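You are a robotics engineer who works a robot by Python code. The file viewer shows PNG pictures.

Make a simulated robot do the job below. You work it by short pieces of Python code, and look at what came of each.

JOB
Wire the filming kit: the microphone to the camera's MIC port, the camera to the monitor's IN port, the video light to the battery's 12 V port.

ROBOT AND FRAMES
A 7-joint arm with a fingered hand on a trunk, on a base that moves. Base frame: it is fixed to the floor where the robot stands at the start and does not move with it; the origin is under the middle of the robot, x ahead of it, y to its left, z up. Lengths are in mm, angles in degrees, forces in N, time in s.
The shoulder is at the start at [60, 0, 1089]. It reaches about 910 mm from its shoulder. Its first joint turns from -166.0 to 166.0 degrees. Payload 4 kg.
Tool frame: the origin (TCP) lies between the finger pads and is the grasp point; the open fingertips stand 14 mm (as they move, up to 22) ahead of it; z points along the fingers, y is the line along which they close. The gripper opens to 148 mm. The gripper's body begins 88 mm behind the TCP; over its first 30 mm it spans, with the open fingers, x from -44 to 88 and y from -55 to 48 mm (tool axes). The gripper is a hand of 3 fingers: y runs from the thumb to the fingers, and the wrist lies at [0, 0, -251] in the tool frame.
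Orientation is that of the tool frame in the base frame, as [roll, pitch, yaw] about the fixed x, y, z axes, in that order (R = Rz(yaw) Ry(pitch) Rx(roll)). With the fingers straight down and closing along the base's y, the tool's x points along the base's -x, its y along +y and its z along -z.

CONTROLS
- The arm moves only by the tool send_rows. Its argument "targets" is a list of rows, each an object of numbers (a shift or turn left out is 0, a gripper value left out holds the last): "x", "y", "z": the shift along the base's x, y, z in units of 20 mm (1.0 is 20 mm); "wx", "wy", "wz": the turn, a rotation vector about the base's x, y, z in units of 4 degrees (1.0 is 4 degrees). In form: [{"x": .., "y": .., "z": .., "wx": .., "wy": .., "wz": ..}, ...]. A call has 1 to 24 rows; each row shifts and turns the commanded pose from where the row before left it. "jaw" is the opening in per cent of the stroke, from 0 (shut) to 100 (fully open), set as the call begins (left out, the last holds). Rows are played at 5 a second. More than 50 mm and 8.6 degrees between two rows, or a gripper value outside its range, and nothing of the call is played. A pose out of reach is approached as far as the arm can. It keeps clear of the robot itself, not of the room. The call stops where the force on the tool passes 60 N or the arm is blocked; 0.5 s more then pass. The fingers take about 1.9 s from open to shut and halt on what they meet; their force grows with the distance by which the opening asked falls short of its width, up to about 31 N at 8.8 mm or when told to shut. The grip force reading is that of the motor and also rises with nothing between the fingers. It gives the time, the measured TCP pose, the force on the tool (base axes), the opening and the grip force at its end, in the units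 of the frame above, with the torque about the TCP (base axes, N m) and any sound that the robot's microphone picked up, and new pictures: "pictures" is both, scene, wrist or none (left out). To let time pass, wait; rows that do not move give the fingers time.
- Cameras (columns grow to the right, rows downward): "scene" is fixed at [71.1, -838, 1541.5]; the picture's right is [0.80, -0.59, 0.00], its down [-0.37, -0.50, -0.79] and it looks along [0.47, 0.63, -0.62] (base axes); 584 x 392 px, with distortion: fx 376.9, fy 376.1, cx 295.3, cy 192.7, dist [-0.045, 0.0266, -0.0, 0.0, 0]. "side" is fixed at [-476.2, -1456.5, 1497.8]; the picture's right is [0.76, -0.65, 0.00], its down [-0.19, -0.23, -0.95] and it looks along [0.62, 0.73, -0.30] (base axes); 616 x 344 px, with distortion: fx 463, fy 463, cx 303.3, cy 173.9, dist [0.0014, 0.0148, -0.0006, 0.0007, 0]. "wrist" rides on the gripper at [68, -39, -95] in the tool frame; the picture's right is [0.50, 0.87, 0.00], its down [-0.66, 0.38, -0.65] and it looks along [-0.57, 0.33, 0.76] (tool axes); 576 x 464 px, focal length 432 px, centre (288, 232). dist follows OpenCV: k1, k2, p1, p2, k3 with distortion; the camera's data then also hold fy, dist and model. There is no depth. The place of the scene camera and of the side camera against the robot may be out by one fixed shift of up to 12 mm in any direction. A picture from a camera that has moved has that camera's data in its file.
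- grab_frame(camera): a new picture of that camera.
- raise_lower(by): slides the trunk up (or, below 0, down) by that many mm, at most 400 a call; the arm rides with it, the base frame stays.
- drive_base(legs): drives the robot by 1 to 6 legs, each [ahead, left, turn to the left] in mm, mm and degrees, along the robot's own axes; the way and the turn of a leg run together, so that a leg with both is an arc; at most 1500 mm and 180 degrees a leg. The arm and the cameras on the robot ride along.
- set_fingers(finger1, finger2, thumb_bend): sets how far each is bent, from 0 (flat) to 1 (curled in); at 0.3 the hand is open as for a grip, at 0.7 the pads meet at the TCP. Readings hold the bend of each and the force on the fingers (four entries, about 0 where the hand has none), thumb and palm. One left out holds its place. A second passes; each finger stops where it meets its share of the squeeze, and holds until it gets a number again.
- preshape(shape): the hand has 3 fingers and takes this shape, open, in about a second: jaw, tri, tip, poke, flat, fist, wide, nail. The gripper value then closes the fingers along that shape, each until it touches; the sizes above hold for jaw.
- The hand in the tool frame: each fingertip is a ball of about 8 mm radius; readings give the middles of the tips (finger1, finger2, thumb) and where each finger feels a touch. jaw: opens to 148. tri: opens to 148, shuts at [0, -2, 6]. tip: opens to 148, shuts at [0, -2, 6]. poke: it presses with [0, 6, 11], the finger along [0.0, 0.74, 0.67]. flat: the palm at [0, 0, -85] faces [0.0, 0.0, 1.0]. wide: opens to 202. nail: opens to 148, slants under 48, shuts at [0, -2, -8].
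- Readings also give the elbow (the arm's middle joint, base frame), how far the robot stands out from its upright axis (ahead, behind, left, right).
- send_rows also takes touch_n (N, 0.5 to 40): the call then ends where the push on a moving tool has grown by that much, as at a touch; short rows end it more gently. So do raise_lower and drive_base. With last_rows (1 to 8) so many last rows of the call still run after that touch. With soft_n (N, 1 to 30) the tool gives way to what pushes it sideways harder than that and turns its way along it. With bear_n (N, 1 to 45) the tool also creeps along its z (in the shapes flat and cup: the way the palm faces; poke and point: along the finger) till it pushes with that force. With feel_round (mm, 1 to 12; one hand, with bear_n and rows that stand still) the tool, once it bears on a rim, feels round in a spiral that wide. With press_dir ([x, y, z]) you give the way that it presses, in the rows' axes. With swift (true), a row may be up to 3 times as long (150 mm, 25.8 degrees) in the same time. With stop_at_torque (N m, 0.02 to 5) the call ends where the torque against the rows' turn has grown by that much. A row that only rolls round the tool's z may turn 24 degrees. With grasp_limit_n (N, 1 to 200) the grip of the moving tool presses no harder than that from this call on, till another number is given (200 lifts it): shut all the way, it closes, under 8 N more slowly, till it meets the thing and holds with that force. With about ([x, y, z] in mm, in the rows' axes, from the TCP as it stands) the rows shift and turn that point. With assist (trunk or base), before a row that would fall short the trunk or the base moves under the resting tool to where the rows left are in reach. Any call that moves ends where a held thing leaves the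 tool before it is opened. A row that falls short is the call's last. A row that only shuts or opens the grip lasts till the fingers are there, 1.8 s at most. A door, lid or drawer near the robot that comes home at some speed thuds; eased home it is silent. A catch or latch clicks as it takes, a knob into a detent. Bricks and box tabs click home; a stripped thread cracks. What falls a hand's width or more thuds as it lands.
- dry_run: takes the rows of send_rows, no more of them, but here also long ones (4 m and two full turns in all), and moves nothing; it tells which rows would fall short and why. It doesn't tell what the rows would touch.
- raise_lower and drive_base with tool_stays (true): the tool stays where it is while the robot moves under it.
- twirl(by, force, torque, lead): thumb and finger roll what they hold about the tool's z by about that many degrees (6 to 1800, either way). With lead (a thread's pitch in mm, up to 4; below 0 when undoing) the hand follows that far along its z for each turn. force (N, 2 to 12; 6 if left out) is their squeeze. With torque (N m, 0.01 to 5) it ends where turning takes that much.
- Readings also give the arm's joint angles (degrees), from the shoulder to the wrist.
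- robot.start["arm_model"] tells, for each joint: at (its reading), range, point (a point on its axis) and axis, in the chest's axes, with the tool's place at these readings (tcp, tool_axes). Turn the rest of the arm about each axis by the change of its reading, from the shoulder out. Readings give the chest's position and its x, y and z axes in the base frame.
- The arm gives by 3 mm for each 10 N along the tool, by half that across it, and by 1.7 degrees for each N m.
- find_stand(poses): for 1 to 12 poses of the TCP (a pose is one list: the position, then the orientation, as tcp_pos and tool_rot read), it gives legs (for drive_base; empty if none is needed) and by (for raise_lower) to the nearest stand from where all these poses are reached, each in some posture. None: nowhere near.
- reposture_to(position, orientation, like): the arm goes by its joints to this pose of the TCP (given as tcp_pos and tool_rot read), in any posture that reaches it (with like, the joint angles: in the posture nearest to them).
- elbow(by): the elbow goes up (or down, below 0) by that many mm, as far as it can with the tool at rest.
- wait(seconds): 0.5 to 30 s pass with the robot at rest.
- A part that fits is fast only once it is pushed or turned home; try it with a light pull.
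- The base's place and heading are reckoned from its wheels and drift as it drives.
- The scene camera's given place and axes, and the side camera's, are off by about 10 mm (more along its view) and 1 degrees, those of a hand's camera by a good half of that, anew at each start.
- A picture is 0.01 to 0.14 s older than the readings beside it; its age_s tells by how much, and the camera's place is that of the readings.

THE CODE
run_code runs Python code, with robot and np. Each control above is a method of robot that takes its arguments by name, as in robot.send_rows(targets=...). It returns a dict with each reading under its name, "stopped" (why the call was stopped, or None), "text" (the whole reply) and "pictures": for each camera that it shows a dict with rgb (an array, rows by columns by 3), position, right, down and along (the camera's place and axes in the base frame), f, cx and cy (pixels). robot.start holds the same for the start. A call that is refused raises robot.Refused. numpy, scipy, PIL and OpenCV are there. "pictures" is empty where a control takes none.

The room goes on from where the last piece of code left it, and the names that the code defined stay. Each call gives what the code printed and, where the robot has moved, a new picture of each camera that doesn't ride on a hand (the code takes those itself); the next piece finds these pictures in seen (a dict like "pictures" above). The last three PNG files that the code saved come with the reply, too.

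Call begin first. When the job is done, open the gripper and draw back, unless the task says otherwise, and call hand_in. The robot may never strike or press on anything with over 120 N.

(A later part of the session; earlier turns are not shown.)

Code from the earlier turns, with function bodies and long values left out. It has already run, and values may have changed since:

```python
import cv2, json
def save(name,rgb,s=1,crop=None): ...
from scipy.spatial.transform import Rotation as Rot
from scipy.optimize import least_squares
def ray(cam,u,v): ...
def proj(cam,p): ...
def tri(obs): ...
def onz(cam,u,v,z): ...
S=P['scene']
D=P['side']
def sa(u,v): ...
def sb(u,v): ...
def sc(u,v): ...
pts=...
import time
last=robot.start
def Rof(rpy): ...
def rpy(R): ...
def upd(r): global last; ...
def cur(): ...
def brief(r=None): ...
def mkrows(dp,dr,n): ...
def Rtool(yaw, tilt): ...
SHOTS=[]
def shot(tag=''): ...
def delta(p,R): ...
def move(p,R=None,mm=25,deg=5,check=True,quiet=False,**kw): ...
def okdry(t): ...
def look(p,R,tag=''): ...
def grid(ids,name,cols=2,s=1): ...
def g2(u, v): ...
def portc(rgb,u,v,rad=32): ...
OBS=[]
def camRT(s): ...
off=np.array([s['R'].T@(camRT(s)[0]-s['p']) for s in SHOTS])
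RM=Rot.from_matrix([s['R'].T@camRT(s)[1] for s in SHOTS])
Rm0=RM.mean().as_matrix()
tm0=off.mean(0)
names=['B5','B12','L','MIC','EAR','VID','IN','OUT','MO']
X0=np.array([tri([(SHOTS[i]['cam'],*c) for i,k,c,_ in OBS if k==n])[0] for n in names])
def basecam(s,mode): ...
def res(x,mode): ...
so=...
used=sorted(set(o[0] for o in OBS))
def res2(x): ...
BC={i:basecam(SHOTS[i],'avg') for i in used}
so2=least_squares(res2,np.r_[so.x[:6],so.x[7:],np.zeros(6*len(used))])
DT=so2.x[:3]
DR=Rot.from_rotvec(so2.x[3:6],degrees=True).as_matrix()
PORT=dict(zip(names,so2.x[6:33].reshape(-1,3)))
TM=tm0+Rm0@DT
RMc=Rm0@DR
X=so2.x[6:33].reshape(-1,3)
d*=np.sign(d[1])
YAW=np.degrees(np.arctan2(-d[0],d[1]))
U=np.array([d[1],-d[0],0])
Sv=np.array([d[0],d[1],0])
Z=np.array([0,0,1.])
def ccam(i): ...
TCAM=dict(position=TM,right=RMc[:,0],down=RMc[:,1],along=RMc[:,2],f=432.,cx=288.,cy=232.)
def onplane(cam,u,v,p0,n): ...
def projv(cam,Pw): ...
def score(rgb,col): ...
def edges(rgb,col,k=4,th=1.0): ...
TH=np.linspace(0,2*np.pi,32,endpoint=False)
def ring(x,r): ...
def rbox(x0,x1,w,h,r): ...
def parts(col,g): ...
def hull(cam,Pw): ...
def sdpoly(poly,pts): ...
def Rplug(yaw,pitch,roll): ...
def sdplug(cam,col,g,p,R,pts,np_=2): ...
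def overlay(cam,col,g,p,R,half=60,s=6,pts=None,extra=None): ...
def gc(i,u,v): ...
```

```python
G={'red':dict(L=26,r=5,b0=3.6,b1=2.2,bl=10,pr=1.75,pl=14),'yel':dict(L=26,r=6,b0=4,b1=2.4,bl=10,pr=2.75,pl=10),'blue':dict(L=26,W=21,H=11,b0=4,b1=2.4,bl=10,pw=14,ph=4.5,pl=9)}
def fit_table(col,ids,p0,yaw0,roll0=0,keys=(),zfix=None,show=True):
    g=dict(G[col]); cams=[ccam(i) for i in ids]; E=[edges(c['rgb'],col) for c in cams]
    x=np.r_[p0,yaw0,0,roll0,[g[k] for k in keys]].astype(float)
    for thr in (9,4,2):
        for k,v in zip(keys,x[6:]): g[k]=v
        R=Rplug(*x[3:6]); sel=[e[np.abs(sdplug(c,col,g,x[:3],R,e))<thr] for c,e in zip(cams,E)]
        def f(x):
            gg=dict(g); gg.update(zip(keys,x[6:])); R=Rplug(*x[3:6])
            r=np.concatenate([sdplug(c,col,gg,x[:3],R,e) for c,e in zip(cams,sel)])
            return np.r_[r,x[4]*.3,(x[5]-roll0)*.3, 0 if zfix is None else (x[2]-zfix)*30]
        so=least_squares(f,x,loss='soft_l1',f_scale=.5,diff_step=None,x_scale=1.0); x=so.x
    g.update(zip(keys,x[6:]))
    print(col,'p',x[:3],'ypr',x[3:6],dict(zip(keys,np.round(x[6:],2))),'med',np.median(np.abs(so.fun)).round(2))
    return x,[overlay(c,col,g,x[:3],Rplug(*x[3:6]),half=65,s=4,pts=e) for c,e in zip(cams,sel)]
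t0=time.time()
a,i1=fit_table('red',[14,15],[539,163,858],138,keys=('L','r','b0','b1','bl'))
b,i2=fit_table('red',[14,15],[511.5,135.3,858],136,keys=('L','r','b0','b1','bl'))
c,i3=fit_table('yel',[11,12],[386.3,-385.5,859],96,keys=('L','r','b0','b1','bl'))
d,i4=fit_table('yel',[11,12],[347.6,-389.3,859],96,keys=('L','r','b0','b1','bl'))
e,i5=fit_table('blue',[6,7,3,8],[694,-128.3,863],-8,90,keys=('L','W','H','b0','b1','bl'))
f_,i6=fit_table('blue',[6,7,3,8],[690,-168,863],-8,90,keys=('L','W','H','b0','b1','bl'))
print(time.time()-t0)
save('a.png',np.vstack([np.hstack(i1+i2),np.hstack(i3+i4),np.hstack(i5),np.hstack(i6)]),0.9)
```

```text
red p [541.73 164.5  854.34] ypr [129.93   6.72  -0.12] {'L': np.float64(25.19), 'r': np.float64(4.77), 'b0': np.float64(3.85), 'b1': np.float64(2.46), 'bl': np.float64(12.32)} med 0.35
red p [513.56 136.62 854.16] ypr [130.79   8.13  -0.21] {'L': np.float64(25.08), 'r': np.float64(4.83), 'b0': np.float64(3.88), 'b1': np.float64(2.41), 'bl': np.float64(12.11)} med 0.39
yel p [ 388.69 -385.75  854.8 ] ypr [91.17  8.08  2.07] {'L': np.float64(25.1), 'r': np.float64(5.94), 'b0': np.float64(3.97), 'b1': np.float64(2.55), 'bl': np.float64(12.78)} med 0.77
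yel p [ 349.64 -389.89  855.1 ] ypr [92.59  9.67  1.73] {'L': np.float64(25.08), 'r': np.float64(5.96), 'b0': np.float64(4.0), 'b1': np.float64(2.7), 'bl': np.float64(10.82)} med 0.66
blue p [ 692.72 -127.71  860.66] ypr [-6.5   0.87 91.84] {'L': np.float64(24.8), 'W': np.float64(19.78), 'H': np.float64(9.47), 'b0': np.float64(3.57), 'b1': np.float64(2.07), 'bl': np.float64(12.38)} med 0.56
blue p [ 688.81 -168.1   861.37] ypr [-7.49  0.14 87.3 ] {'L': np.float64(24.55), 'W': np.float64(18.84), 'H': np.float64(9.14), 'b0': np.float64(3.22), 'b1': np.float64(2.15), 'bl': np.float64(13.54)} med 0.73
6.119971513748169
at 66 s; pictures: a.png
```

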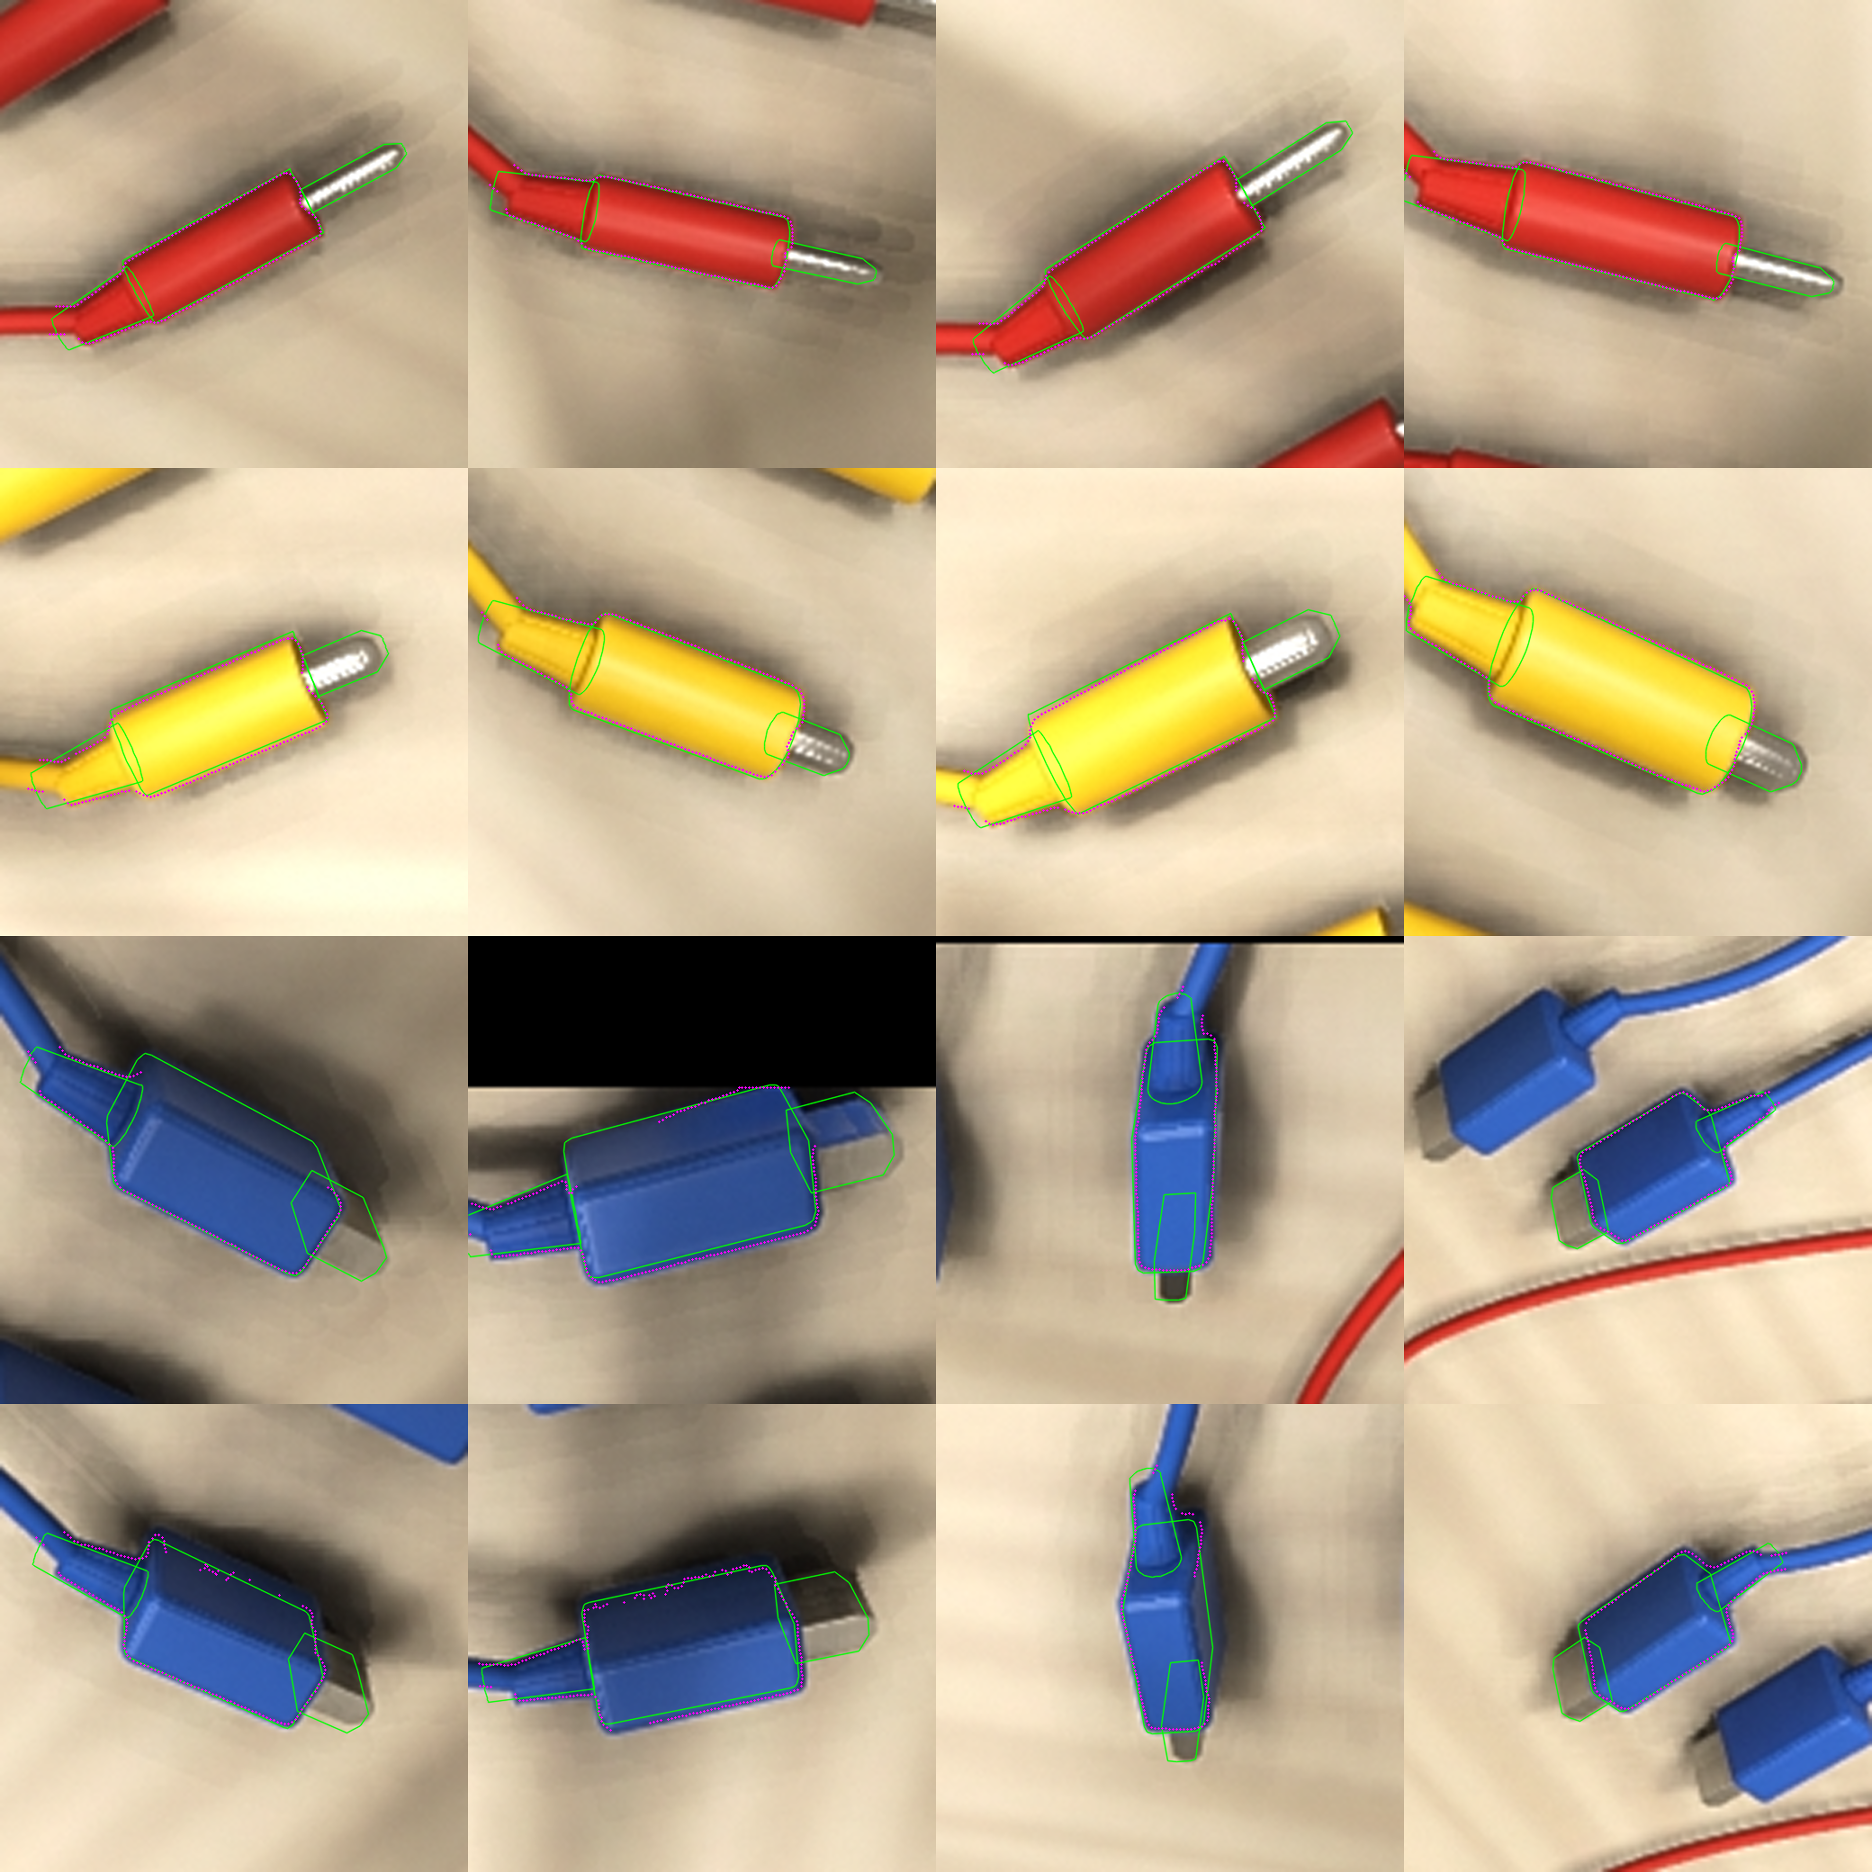

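```python
G={'red':dict(L=25,r=4.75,b0=3.8,b1=2.5,bl=10,pr=1.75,pl=14),'yel':dict(L=25,r=6,b0=4,b1=2.6,bl=10,pr=2.75,pl=9.5),'blue':dict(L=25,W=20,H=10,b0=3.6,b1=2.3,bl=10,pw=14,ph=4.5,pl=9)}
move([450,-150,1050],Rtool(-109,0))
ids=[]
for b in [0.0,0.15,0.3,0.45,0.55,0.62,0.7,0.8,0.9,1.0]:
    r=upd(robot.set_fingers(finger1=0.55,finger2=0.55,thumb_bend=b)); r=upd(robot.wait(seconds=1.0))
    print(b,r['bend'],r['fingertips'],r['finger forces'],r['width']); ids.append(shot())
grid(ids[4:],'a.png',3,1)
```

```text
t 72.3 p [447.4, -151.1, 1049.1] rot [-180.0, 0.0, 70.9] F [-0.9, 0.0, 0.7] T [0.02, -0.01, -0.02] w 147.9 g 0.0 stop None
0.0 [0.55, 0.55, 0.0] [[30.2, 18.1, 5.7], [-31.3, 17.8, 5.9], [0.1, -111.4, -13.7]] [0.0, 0.1, 0.0, 0.0, 0.0, 0.0] 119.0
0.15 [0.55, 0.55, 0.19] [[30.2, 18.1, 5.7], [-31.3, 17.8, 5.9], [0.9, -102.5, -5.5]] [0.0, 0.1, 0.0, 0.0, 0.0, 0.1] 110.4
0.3 [0.55, 0.55, 0.3] [[30.2, 18.1, 5.7], [-31.3, 17.8, 5.9], [-0.2, -86.0, 6.2]] [0.0, 0.0, 0.0, 0.1, 0.0, 0.0] 93.2
0.45 [0.55, 0.55, 0.45] [[30.2, 18.1, 5.7], [-31.3, 17.8, 5.9], [-0.1, -53.4, 5.8]] [0.0, 0.0, 0.0, 0.1, 0.1, 0.0] 63.8
0.55 [0.55, 0.55, 0.55] [[30.2, 18.1, 5.7], [-31.3, 17.8, 5.9], [0.2, -35.8, 6.2]] [0.0, 0.1, 0.0, 0.0, 0.1, 0.1] 46.9
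0.62 [0.55, 0.55, 0.62] [[30.2, 18.1, 5.7], [-31.3, 17.8, 5.9], [-0.4, -23.3, 5.5]] [0.0, 0.0, 0.1, 0.0, 0.0, 0.0] 36.1
0.7 [0.55, 0.55, 0.7] [[30.2, 18.1, 5.7], [-31.3, 17.8, 5.9], [0.1, -8.1, 5.7]] [0.0, 0.0, 0.1, 0.0, 0.0, 0.0] 25.1
0.8 [0.55, 0.55, 0.81] [[30.2, 18.1, 5.7], [-31.3, 17.8, 5.9], [0.8, 10.5, -12.0]] [0.0, 0.1, 0.0, 0.1, 0.1, 0.0] 21.0
0.9 [0.55, 0.55, 0.92] [[30.2, 18.1, 5.7], [-31.3, 17.8, 5.9], [-0.1, 20.7, -21.7]] [0.1, 0.0, 0.0, 0.1, 0.0, 0.0] 26.5
1.0 [0.55, 0.55, 1.0] [[30.2, 18.1, 5.7], [-31.3, 17.8, 5.9], [-0.3, 27.7, -38.2]] [0.0, 0.0, 0.0, 0.0, 0.1, 0.0] 39.6
at 93 s; pictures: scene, side, a.png
```

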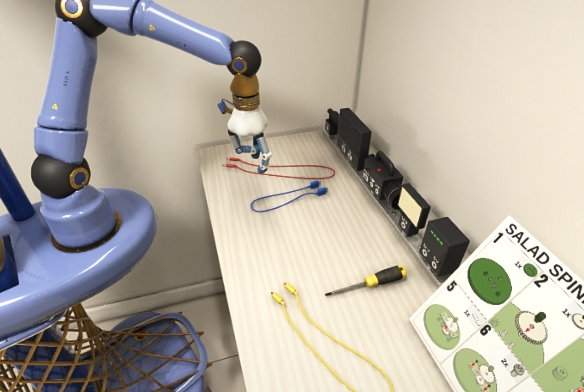

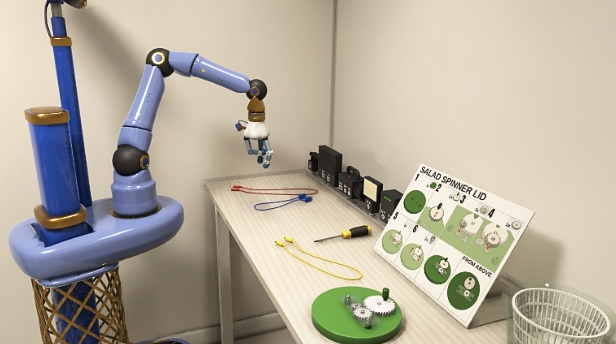

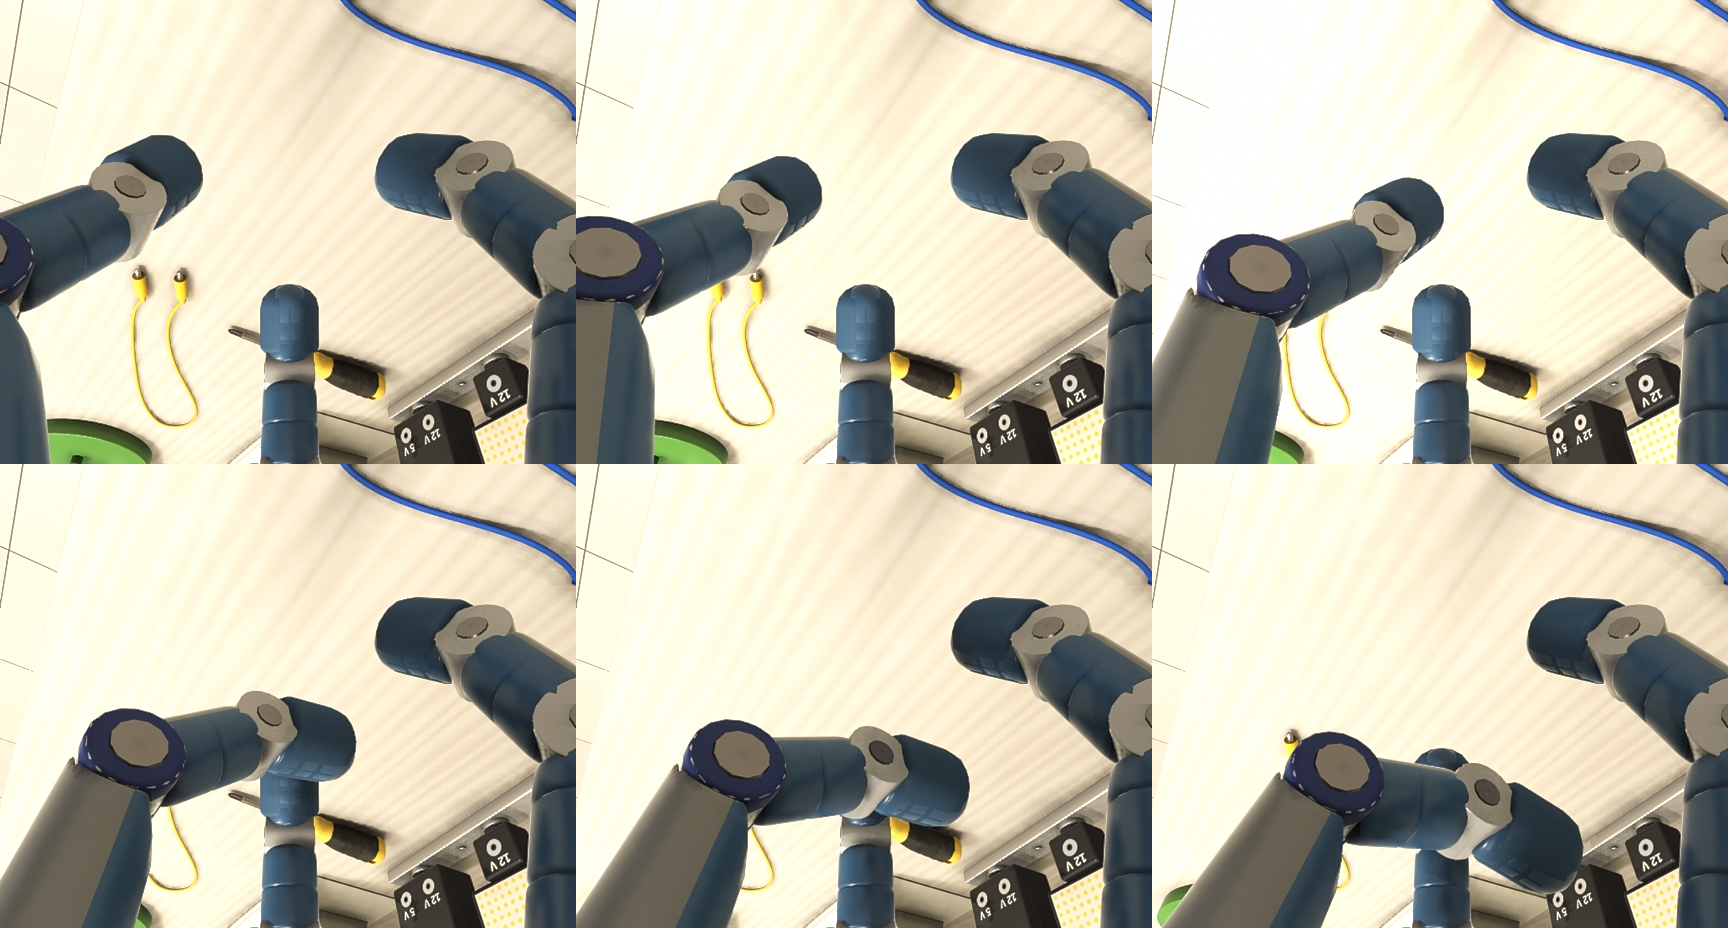

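```python
for b,dd,mm_ in [(0.62,(180,204),(30,250)),(0.7,(234,224),(108,267)),(0.8,(269,251),(139,277)),(0.9,(305,288),(165,284)),(1.0,(335,327),(190,303))]:
    for o in (8,10):
        a=onplane(TCAM,*dd,np.array([o,0,0]),np.array([1.,0,0]));m=onplane(TCAM,*mm_,np.array([o+2,0,0]),np.array([1.,0,0]))
        print(b,o,a[1:],m[1:],np.linalg.norm(a[1:]-m[1:]).round(1))
# overlay tip balls
def tipover(i,s=2):
    im=cv2.resize(SHOTS[i]['cam']['rgb'],None,fx=s,fy=s,interpolation=cv2.INTER_CUBIC)
    for t in SHOTS[i]['tips']:
        sp=Rot.random(400,random_state=0).apply([0,0,8.])+t
        cv2.polylines(im,[np.round((hull(TCAM,sp)+.5)*s-.5).astype(np.int32)],True,(255,0,0),1,cv2.LINE_AA)
    return im
save('a.png',np.hstack([tipover(ids[5])[200:800,200:1000],tipover(ids[7])[200:800,200:1000]]))
```

```text
0.62 8 [-31.19 -12.97] [-51.5  -40.87] 34.5
0.62 10 [-31.46 -15.45] [-51.11 -42.52] 33.4
0.7 8 [-17.86 -12.  ] [-39.79 -38.86] 34.7
0.7 10 [-18.55 -14.51] [-39.78 -40.57] 33.6
0.8 8 [ -8.27 -16.25] [-34.42 -38.67] 34.4
0.8 10 [ -9.27 -18.62] [-34.59 -40.39] 33.4
0.9 8 [  1.47 -23.57] [-29.77 -38.2 ] 34.5
0.9 10 [  0.16 -25.72] [-30.09 -39.93] 33.4
1.0 8 [  9.01 -31.78] [-24.59 -40.42] 34.7
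1.0 10 [  7.47 -33.66] [-25.08 -42.08] 33.6
at 93 s; pictures: a.png
```

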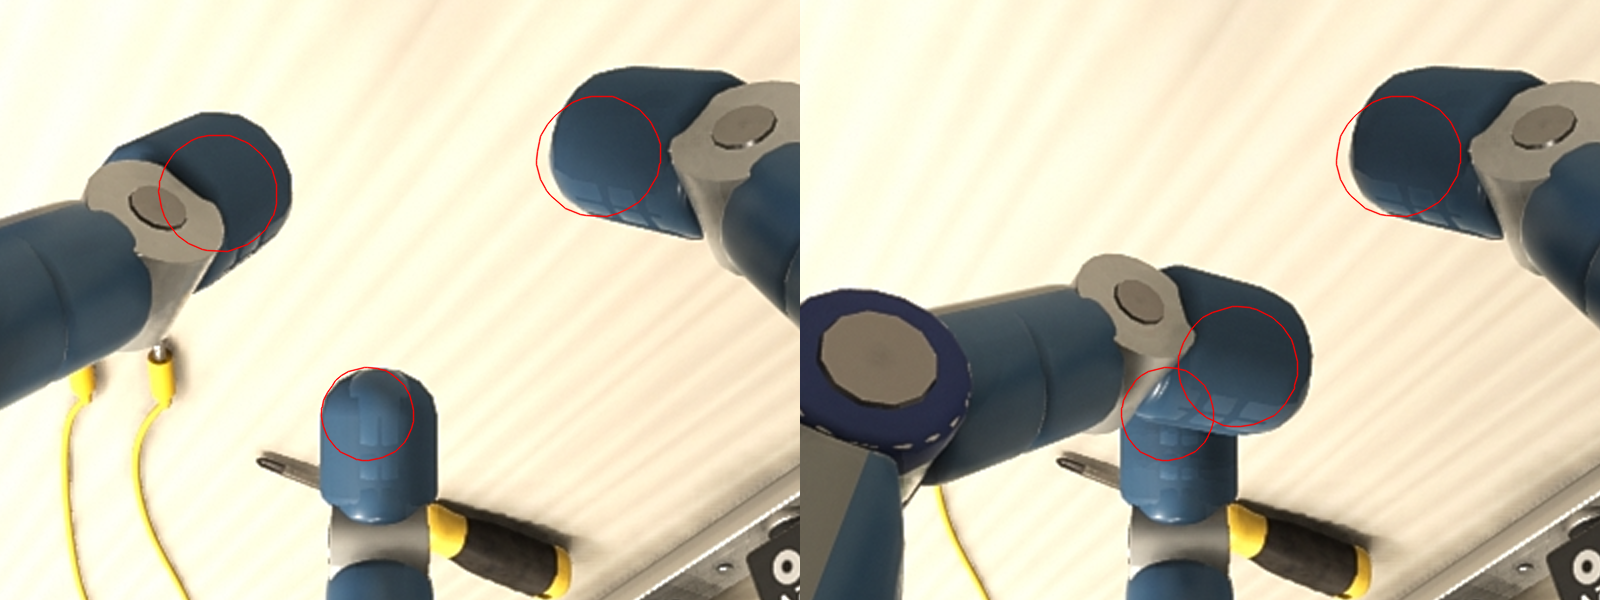

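```python
def us(p): return np.array([np.dot(p,U),np.dot(p,Sv),p[2]])
def xyz(u,s,z): return u*U+s*Sv+z*Z
known={'MIC':PORT['MIC'],'EAR':PORT['EAR'],'VIDEO':PORT['VID'],'IN':PORT['IN'],'OUT':PORT['OUT'],'micOUT':PORT['MO'],'light':PORT['L'],'bat1':PORT['B12'],
'redA':np.array([541.7+8,164.5-9.6,855]),'redB':np.array([513.6+8,136.6-9.6,855]),'yelA':np.array([389,-398.2,856]),'yelB':np.array([350.2,-402.4,856]),'blueA':np.array([680.3,-126.3,860.5]),'blueB':np.array([676.4,-166.5,860.5])}
def refit(cam,j):
    def mk(x):
        c=dict(cam);R=Rot.from_rotvec(x[3:],degrees=True).as_matrix();c['position']=cam['position']+x[:3]
        for k in('right','down','along'): c[k]=R@cam[k]
        return c
    f=lambda x:np.r_[np.concatenate([proj(mk(x),known[k])-pts[k][j][1:] for k in known])/.4,x[:3]/12,x[3:]/1]
    so=least_squares(f,np.zeros(6));print(so.x,np.sqrt(np.mean(so.fun[:-6]**2))*.4);return mk(so.x)
S2=refit(S,0);D2=refit(D,1)
def r2(cam,u,v):
    o,d=ray(cam,u,v);return o[:2],d[:2]/np.linalg.norm(d[:2])
for a,b in [((365,2),(336,5)),((356,105),(331.5,140))]:
    o1,d1=r2(S2,*a);o2,d2=r2(D2,*b);t=np.linalg.solve(np.c_[d1,-d2],o2-o1);print('room corner',us(np.r_[o1+t[0]*d1,0]))
for n,(u,v) in dict(corner=(196.5,145),edge=(245,391),farc=(325,127),sd_tip=(325,294),sd_end=(406,271),board=(409.5,320),yel=(392,390),blueapex=(251,206),redapex=(335,173)).items(): print(n,us(onz(S2,u,v,851)))
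for n,(u,v) in dict(board0=(374,250),board1=(468,328),yelapex=(362,276),lid_l=(312,311),lid_r=(402,315),lid_far=(356,287)).items(): print(n,us(onz(D2,u,v,852)))
print('baseboard',us(onz(S2,160,310,0)),us(onz(S2,222,293,0)), us(onz(D2,200,342,0)))
print('board top',us(tri([(S2,510,215),(D2,421.5,163.5)])[0]))
for n,o in dict(mon_top=[gc(3,1315,1228),gc(4,238,519)],cam_top=[gc(2,485,1098),gc(3,1058,1046),gc(5,875,568)],bat_top=[gc(9,1000,470),gc(1,833,491)],rail=[gc(9,1064,257),gc(10,408,1064),gc(2,36,847)],rail_b=[gc(9,1068,238),gc(2,42,830)],light=[gc(9,1283,404),gc(2,180,975),gc(10,598,1128)]).items(): print(n,us(tri(o)[0]))
print(us(onz(ccam(15),*g2(1487,1110),850)),us(onz(ccam(15),*g2(1555,655),850)))
```

```text
[ 1.35 -0.01 25.52 -0.54 -0.27  0.11] 0.2569936912294556
[ 8.44  2.96  9.62 -0.57 -0.41 -0.21] 0.39704678001827687
room corner [1086.11  685.26    0.  ]
room corner [937.94 376.99   0.  ]
corner [356.93 460.61 851.  ]
edge [ 352.25 -446.17  851.  ]
farc [853.92 454.44 851.  ]
sd_tip [ 571.   -285.95  851.  ]
sd_end [ 784.31 -281.16  851.  ]
board [ 721.52 -403.95  851.  ]
yel [ 613.12 -525.28  851.  ]
blueapex [474.8   67.87 851.  ]
redapex [773.42 152.43 851.  ]
board0 [ 723.87 -403.29  852.  ]
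board1 [ 728.36 -823.38  852.  ]
yelapex [ 612.45 -530.16  852.  ]
lid_l [ 417.98 -634.8   852.  ]
lid_r [ 614.01 -726.34  852.  ]
lid_far [ 569.79 -575.25  852.  ]
baseboard [ 49.71 430.02  -0.  ] [351.46 443.63   0.  ] [292.19 477.57   0.  ]
board top [ 870.61 -403.92 1117.33]
mon_top [ 835.41  105.24 1016.89]
cam_top [828.62 -44.   959.4 ]
bat_top [ 829.05 -335.92  982.26]
rail [ 829.81 -342.83  862.15]
rail_b [ 831.74 -346.52  850.34]
light [ 834.09 -220.07  931.14]
[353.74 461.73 850.  ] [355.65 268.1  850.  ]
at 93 s; pictures: none, as the robot has not moved
```

```python
def RB(head,tilt,roll=0):
    # head: plug heading in base degrees; plug axis = tool y turned by tilt; roll about the plug axis (+ = hand leans right)
    a=np.radians(head);t=np.radians(tilt);h=np.array([np.cos(a),np.sin(a),0])
    y=np.cos(t)*h+np.sin(t)*Z; z=np.sin(t)*h-np.cos(t)*Z
    return Rot.from_rotvec(h*roll,degrees=True).as_matrix()@np.c_[np.cross(y,z),y,z]
def tipsw(r=None):
    r=r or last
    return np.array(r['fingertips'])@Rof(r['tool_rot']).T+r['tcp_pos']
def fing(**kw):
    r=upd(robot.set_fingers(**kw)); print('bend',r['bend'],'tips',r['fingertips'],'ff',r['finger forces'],'g',r['grip_force'],'F',r['ft_force'],r['stopped']); return r
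def step(d,n=1,**kw):
    r=upd(robot.send_rows(targets=mkrows(np.array(d,float),np.zeros(3),n),**kw)); brief(); return r
fing(finger1=0.62,finger2=0.62,thumb_bend=1.0)
R=RB(YAW,30); pin=np.array([0,11.5,6])
move(xyz(640,-60,900)-R@pin,R)
upd(robot.wait(seconds=.5)); brief(); print(tipsw())
move(xyz(640,-60,870)-R@pin,R); upd(robot.wait(seconds=.5)); brief(); print(tipsw())
r=step([0,0,-18],18,touch_n=2.0); print(r['text']); print(tipsw())
r=upd(robot.wait(seconds=1)); print(r['text']); print(tipsw())
i=shot(); save('a.png',tipover(i))
```

```text
bend [0.62, 0.62, 0.99] tips [[19.1, 12.1, 6.0], [-20.2, 12.3, 5.5], [-0.3, 27.7, -38.2]] ff [0.1, 0.0, 0.0, 0.0, 0.0, 0.0] g 0.1 F [0.2, -0.1, -0.6] None
t 96.0 p [574.6, -260.4, 900.7] rot [150.0, -0.2, 71.2] F [0.2, 0.8, 0.2] T [0.04, 0.0, -0.01] w 36.2 g 0.1 stop None
t 96.5 p [574.7, -260.7, 900.8] rot [149.9, -0.1, 71.1] F [-0.2, -0.7, 0.4] T [0.0, 0.02, -0.01] w 36.2 g 0.0 stop None
[[ 593.64 -247.    901.71]
 [ 580.83 -284.15  902.17]
 [ 579.12 -262.62  947.74]]
t 97.3 p [572.8, -261.6, 868.2] rot [150.0, -0.1, 70.7] F [-0.4, -0.1, 0.2] T [-0.01, 0.0, 0.02] w 36.2 g 0.1 stop None
t 97.8 p [573.0, -261.6, 868.3] rot [150.0, -0.1, 70.7] F [0.8, -0.3, 0.0] T [0.03, -0.02, 0.02] w 36.2 g 0.1 stop None
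[[ 592.03 -248.03  869.19]
 [ 578.97 -285.1   869.65]
 [ 577.49 -263.58  915.23]]
t 100.5 p [574.1, -260.5, 860.3] rot [150.0, -0.1, 70.7] F [0.2, -0.1, 0.0] T [0.0, 0.0, 0.01] w 35.5 g 0.6 stop stopped in row 11: the force on the tool changed by as much as was asked; the commanded pose now lies on the row's line, as far along as the tool got
time: 100.5
tcp_pos: [574.1, -260.5, 860.3]
tool_rot: [150.0, -0.1, 70.7]
ft_force: [0.2, -0.1, 0.0]
ft_torque: [0.0, 0.0, 0.01]
width: 35.5
grip_force: 0.6
shape: fingers
bend: [0.62, 0.62, 1.0]
finger forces: [0.1, 0.6, 0.0, 0.0, 0.0, 0.0]
fingertips: [[20.0, 10.9, 5.1], [-20.2, 10.4, 5.2], [-0.3, 27.7, -38.2]]
touch: [-, [-20.8, 6.3, 14.1], -]
joint angles: [7.7, 42.9, -27.4, 106.8, 84.8, 20.5, -82.9]
elbow: [307.9, -50.3, 1311.3]
joints allow a turn about the tool's z of: [250.0, -230.0]
trunk travel left (down, up): [-524.0, 66.0]
robot x, y, heading: [-0.1, 3.1, -0.0]
stands out: [610.0, 285.0, 313.0, 318.0]
chest position: [0.2, -1.0, 1089.0]
chest axes: [[1.0, 0.0, -0.0001], [0.0, 1.0, 0.0], [0.0001, 0.0, 1.0]]
stopped in row 11: the force on the tool changed by as much as was asked; the commanded pose now lies on the row's line, as far along as the tool got
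[[ 592.03 -245.59  861.37]
 [ 578.38 -283.4   860.96]
 [ 578.59 -262.48  907.23]]
time: 101.5
tcp_pos: [573.9, -260.4, 860.4]
tool_rot: [150.0, -0.1, 70.7]
ft_force: [-0.3, 0.3, 0.3]
mean force: [-0.21, 0.22, 1.23]
ft_torque: [0.02, -0.01, -0.01]
width: 35.9
grip_force: 0.3
shape: fingers
bend: [0.62, 0.62, 0.99]
finger forces: [0.7, 0.1, 0.1, 0.1, 0.0, 0.0]
fingertips: [[19.1, 11.7, 5.7], [-20.3, 12.1, 6.4], [-0.3, 27.7, -38.2]]
touch: [[21.1, 7.6, 15.0], -, -]
joint angles: [7.7, 42.8, -27.4, 106.9, 84.8, 20.5, -82.9]
elbow: [307.9, -50.3, 1311.3]
trunk travel left (down, up): [-524.0, 66.0]
robot x, y, heading: [-0.1, 3.1, -0.0]
stands out: [611.0, 285.0, 313.0, 319.0]
chest position: [0.1, -1.0, 1089.0]
chest axes: [[1.0, 0.0, 0.0], [0.0, 1.0, 0.0], [0.0, 0.0, 1.0]]
[[ 592.47 -246.67  861.35]
 [ 580.1  -284.08  860.87]
 [ 578.39 -262.38  907.33]]
at 101 s; pictures: scene, side, a.png
```

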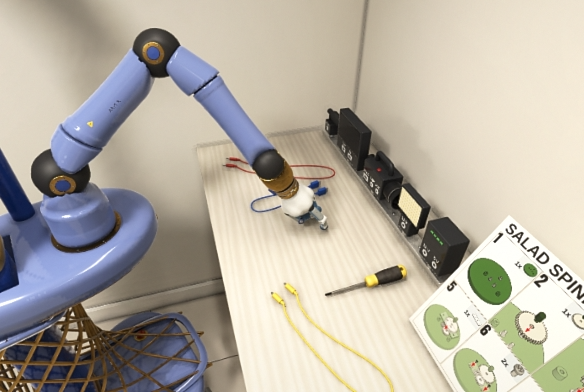

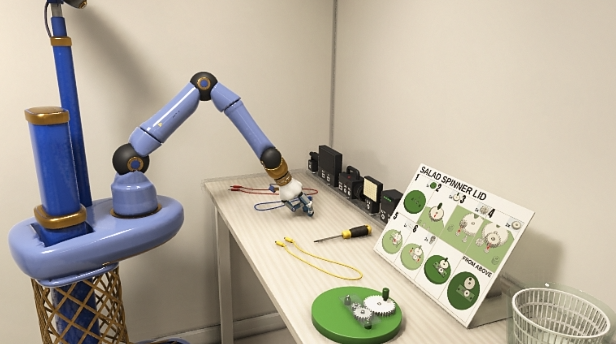

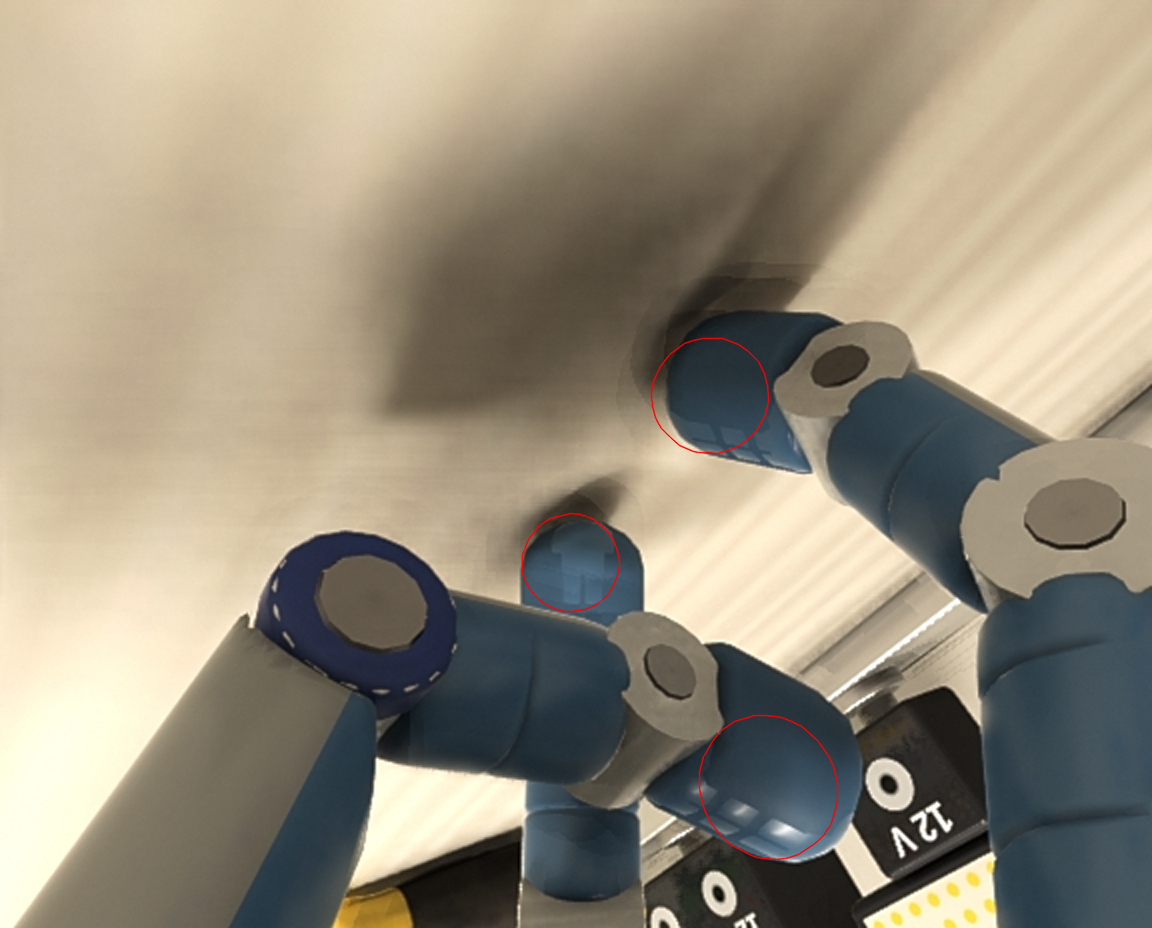

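```python
step([0,0,50],3)
def hv(a): return np.array([np.cos(np.radians(a)),np.sin(np.radians(a)),0])
pinB=np.array([0,8,6.])
R=RB(-7.5,30); Pp=np.array([688.8,-168.1,864])-14*hv(-7.5)
move(Pp+[0,0,50]-R@pinB,R)
move(Pp+[0,0,22]-R@pinB,R); upd(robot.wait(seconds=.5)); brief()
i=shot(); x,im=fit_table('blue',[i],[688.8,-168.1,861],-7.5,90,zfix=860.8)
save('a.png',tipover(i)); save('b.png',im[0])
```

```text
t 102.6 p [572.1, -259.9, 910.2] rot [150.0, -0.1, 70.7] F [-0.5, -0.2, 0.0] T [0.04, -0.02, 0.0] w 36.6 g 0.1 stop None
t 104.2 p [665.7, -165.5, 915.0] rot [150.3, 0.3, 82.7] F [0.3, -0.5, -0.2] T [0.0, 0.0, -0.01] w 36.6 g 0.0 stop None
t 105.0 p [665.5, -166.1, 887.2] rot [150.0, -0.2, 82.6] F [-0.4, 0.7, -0.7] T [-0.03, 0.01, 0.0] w 36.6 g 0.1 stop None
t 105.5 p [665.4, -166.3, 887.4] rot [150.0, -0.2, 82.6] F [-0.4, 0.4, 0.9] T [0.04, 0.03, 0.0] w 36.4 g 0.1 stop None
blue p [ 690.43 -168.88  860.8 ] ypr [-5.4  -1.42 86.44] {} med 0.4
at 105 s; pictures: scene, side, a.png, b.png
```

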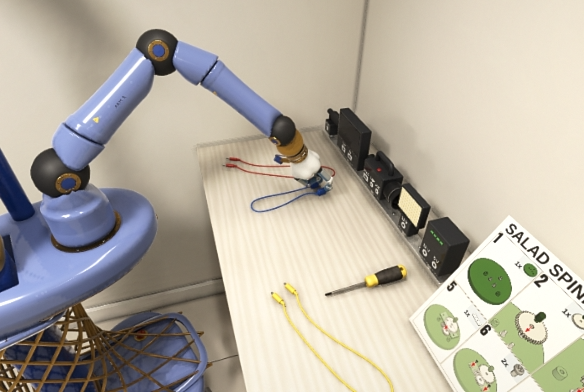

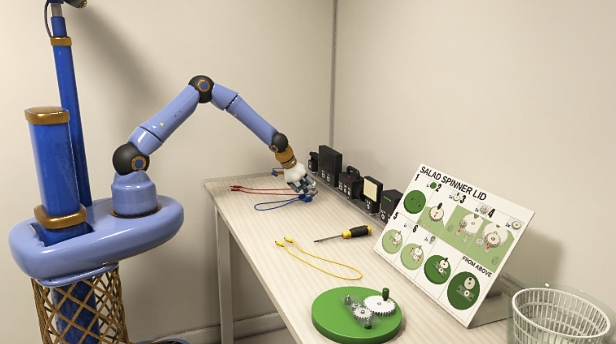

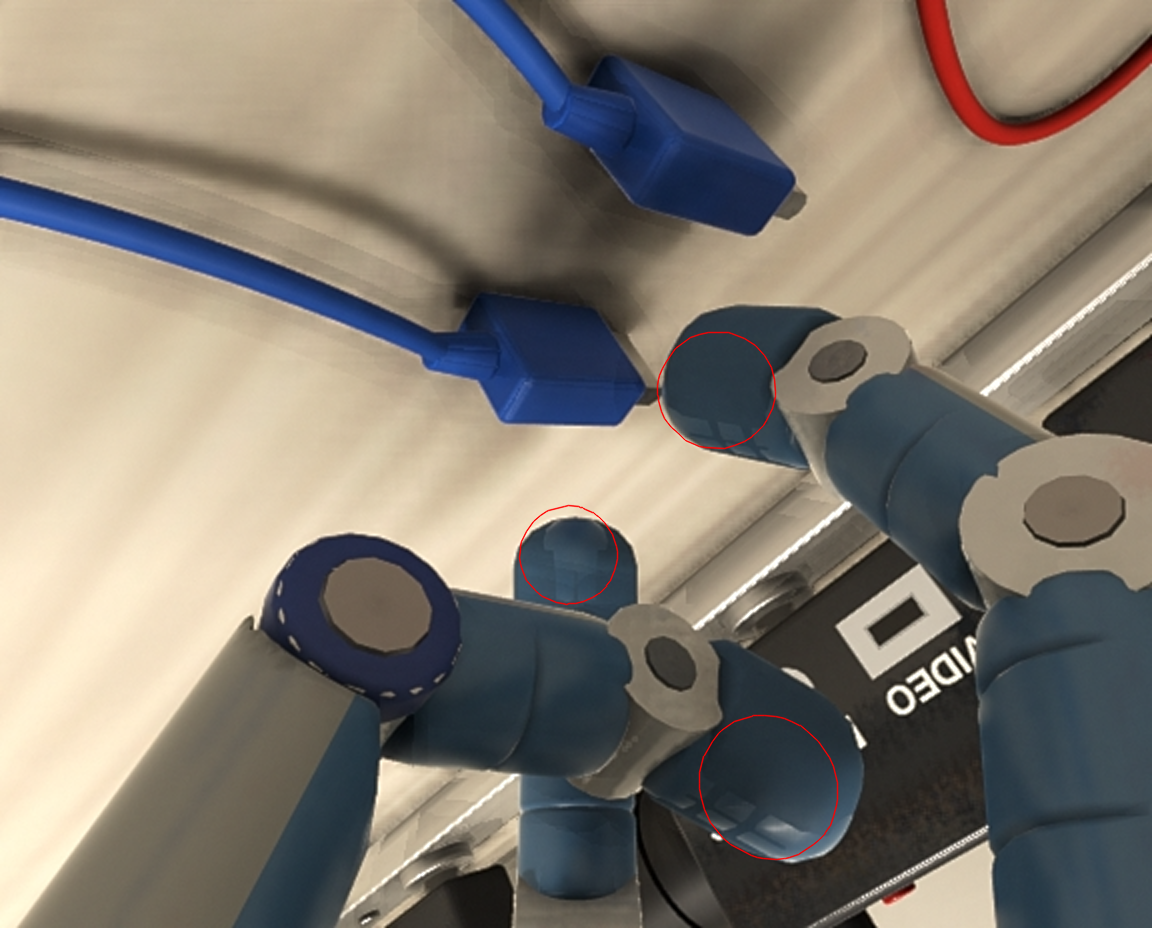

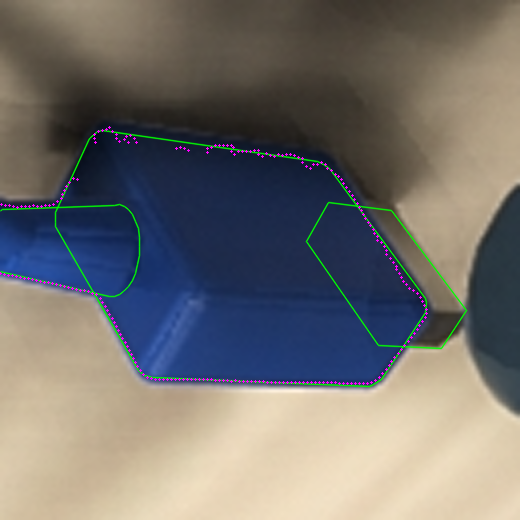

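```python
step([0,0,-23.5],8,touch_n=3)
i0=shot()
r=fing(finger1=0.7,finger2=0.7); r=upd(robot.wait(seconds=1)); print(r['text'])
i=shot(); save('a.png',np.hstack([tipover(i0)[150:750,300:1000],tipover(i)[150:750,300:1000]]))
```

```text
t 107.4 p [665.5, -164.8, 863.7] rot [150.0, -0.2, 82.6] F [-0.4, 0.3, 0.1] T [0.02, 0.01, 0.0] w 36.4 g 0.3 stop None
bend [0.67, 0.68, 1.0] tips [[10.9, 2.3, 7.8], [-10.2, 2.8, 7.5], [-0.3, 27.7, -38.2]] ff [12.6, 12.6, 0.1, 0.0, 0.0, 0.0] g 12.5 F [1.5, -0.6, 4.2] None
time: 109.7
tcp_pos: [666.8, -165.5, 864.9]
tool_rot: [149.8, -0.1, 82.7]
ft_force: [1.6, -0.3, 2.6]
mean force: [1.07, 0.21, 2.98]
ft_torque: [-0.01, -0.03, -0.01]
width: 38.8
grip_force: 13.4
shape: fingers
bend: [0.68, 0.68, 1.0]
finger forces: [13.5, 13.2, 0.0, 0.1, 0.0, 0.1]
fingertips: [[11.9, 4.2, 7.8], [-10.8, 4.1, 8.1], [-0.1, 27.8, -38.9]]
touch: [[4.9, 3.9, 8.3], [-6.6, 4.2, 8.0], -]
joint angles: [-2.4, 48.6, -27.9, 93.9, 70.0, 24.1, -65.7]
elbow: [335.0, -7.6, 1287.3]
trunk travel left (down, up): [-524.0, 66.0]
robot x, y, heading: [-0.1, 3.1, -0.0]
stands out: [690.0, 285.0, 314.0, 261.0]
chest position: [-0.1, 0.0, 1088.8]
chest axes: [[1.0, 0.0, 0.0], [0.0, 1.0, -0.0001], [0.0, 0.0001, 1.0]]
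at 110 s; pictures: scene, side, a.png
```

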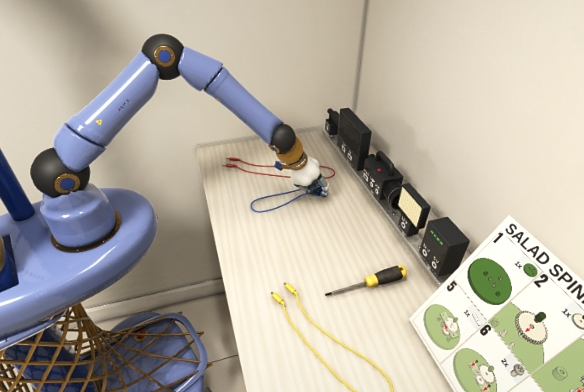

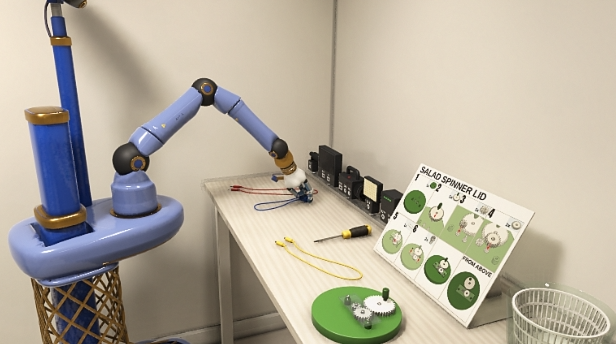

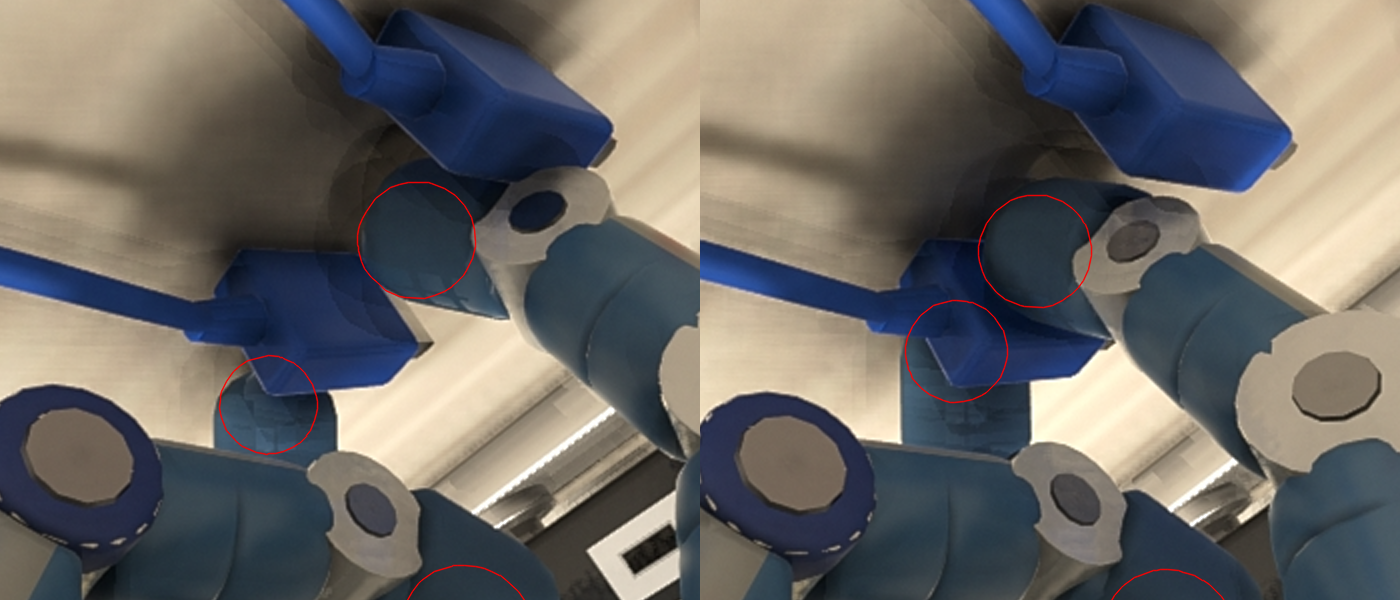

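```python
def crop(i,box=(150,75,500,375),s=2): 
    return cv2.resize(np.ascontiguousarray(SHOTS[i]['cam']['rgb'][box[1]:box[3],box[0]:box[2]]),None,fx=s,fy=s,interpolation=cv2.INTER_CUBIC)
def hand():
    print('tips',last['fingertips'][:2],'ff',last['finger forces'][:2],'touch',last.get('touch'))
step([0,0,10],3); i1=shot(); hand()
step([0,0,35],4); upd(robot.wait(seconds=1)); i2=shot(); hand()
upd(robot.wait(seconds=8)); i3=shot(); hand()
save('a.png',np.hstack([crop(i1),crop(i2),crop(i3)]))
```

```text
t 110.5 p [666.3, -164.1, 873.2] rot [150.0, -0.1, 82.7] F [-0.2, 0.7, -0.5] T [0.05, -0.04, -0.01] w 38.8 g 12.5 stop None
tips [[11.9, 4.2, 7.8], [-10.8, 4.1, 8.1]] ff [13.0, 13.0] touch [[4.9, 4.5, 7.3], [-5.5, 2.9, 8.7], None]
t 111.7 p [663.7, -163.3, 908.2] rot [150.0, -0.2, 82.7] F [0.1, 0.1, -0.2] T [-0.03, -0.03, 0.0] w 38.8 g 12.8 stop None
tips [[11.9, 4.2, 7.8], [-10.8, 4.1, 8.1]] ff [12.9, 13.0] touch [[5.4, 3.6, 8.7], [-5.6, 3.7, 8.2], None]
tips [[11.9, 4.2, 7.8], [-10.8, 4.1, 8.1]] ff [13.0, 13.0] touch [[4.2, 4.4, 7.9], [-5.6, 3.9, 7.8], None]
at 121 s; pictures: scene, side
```

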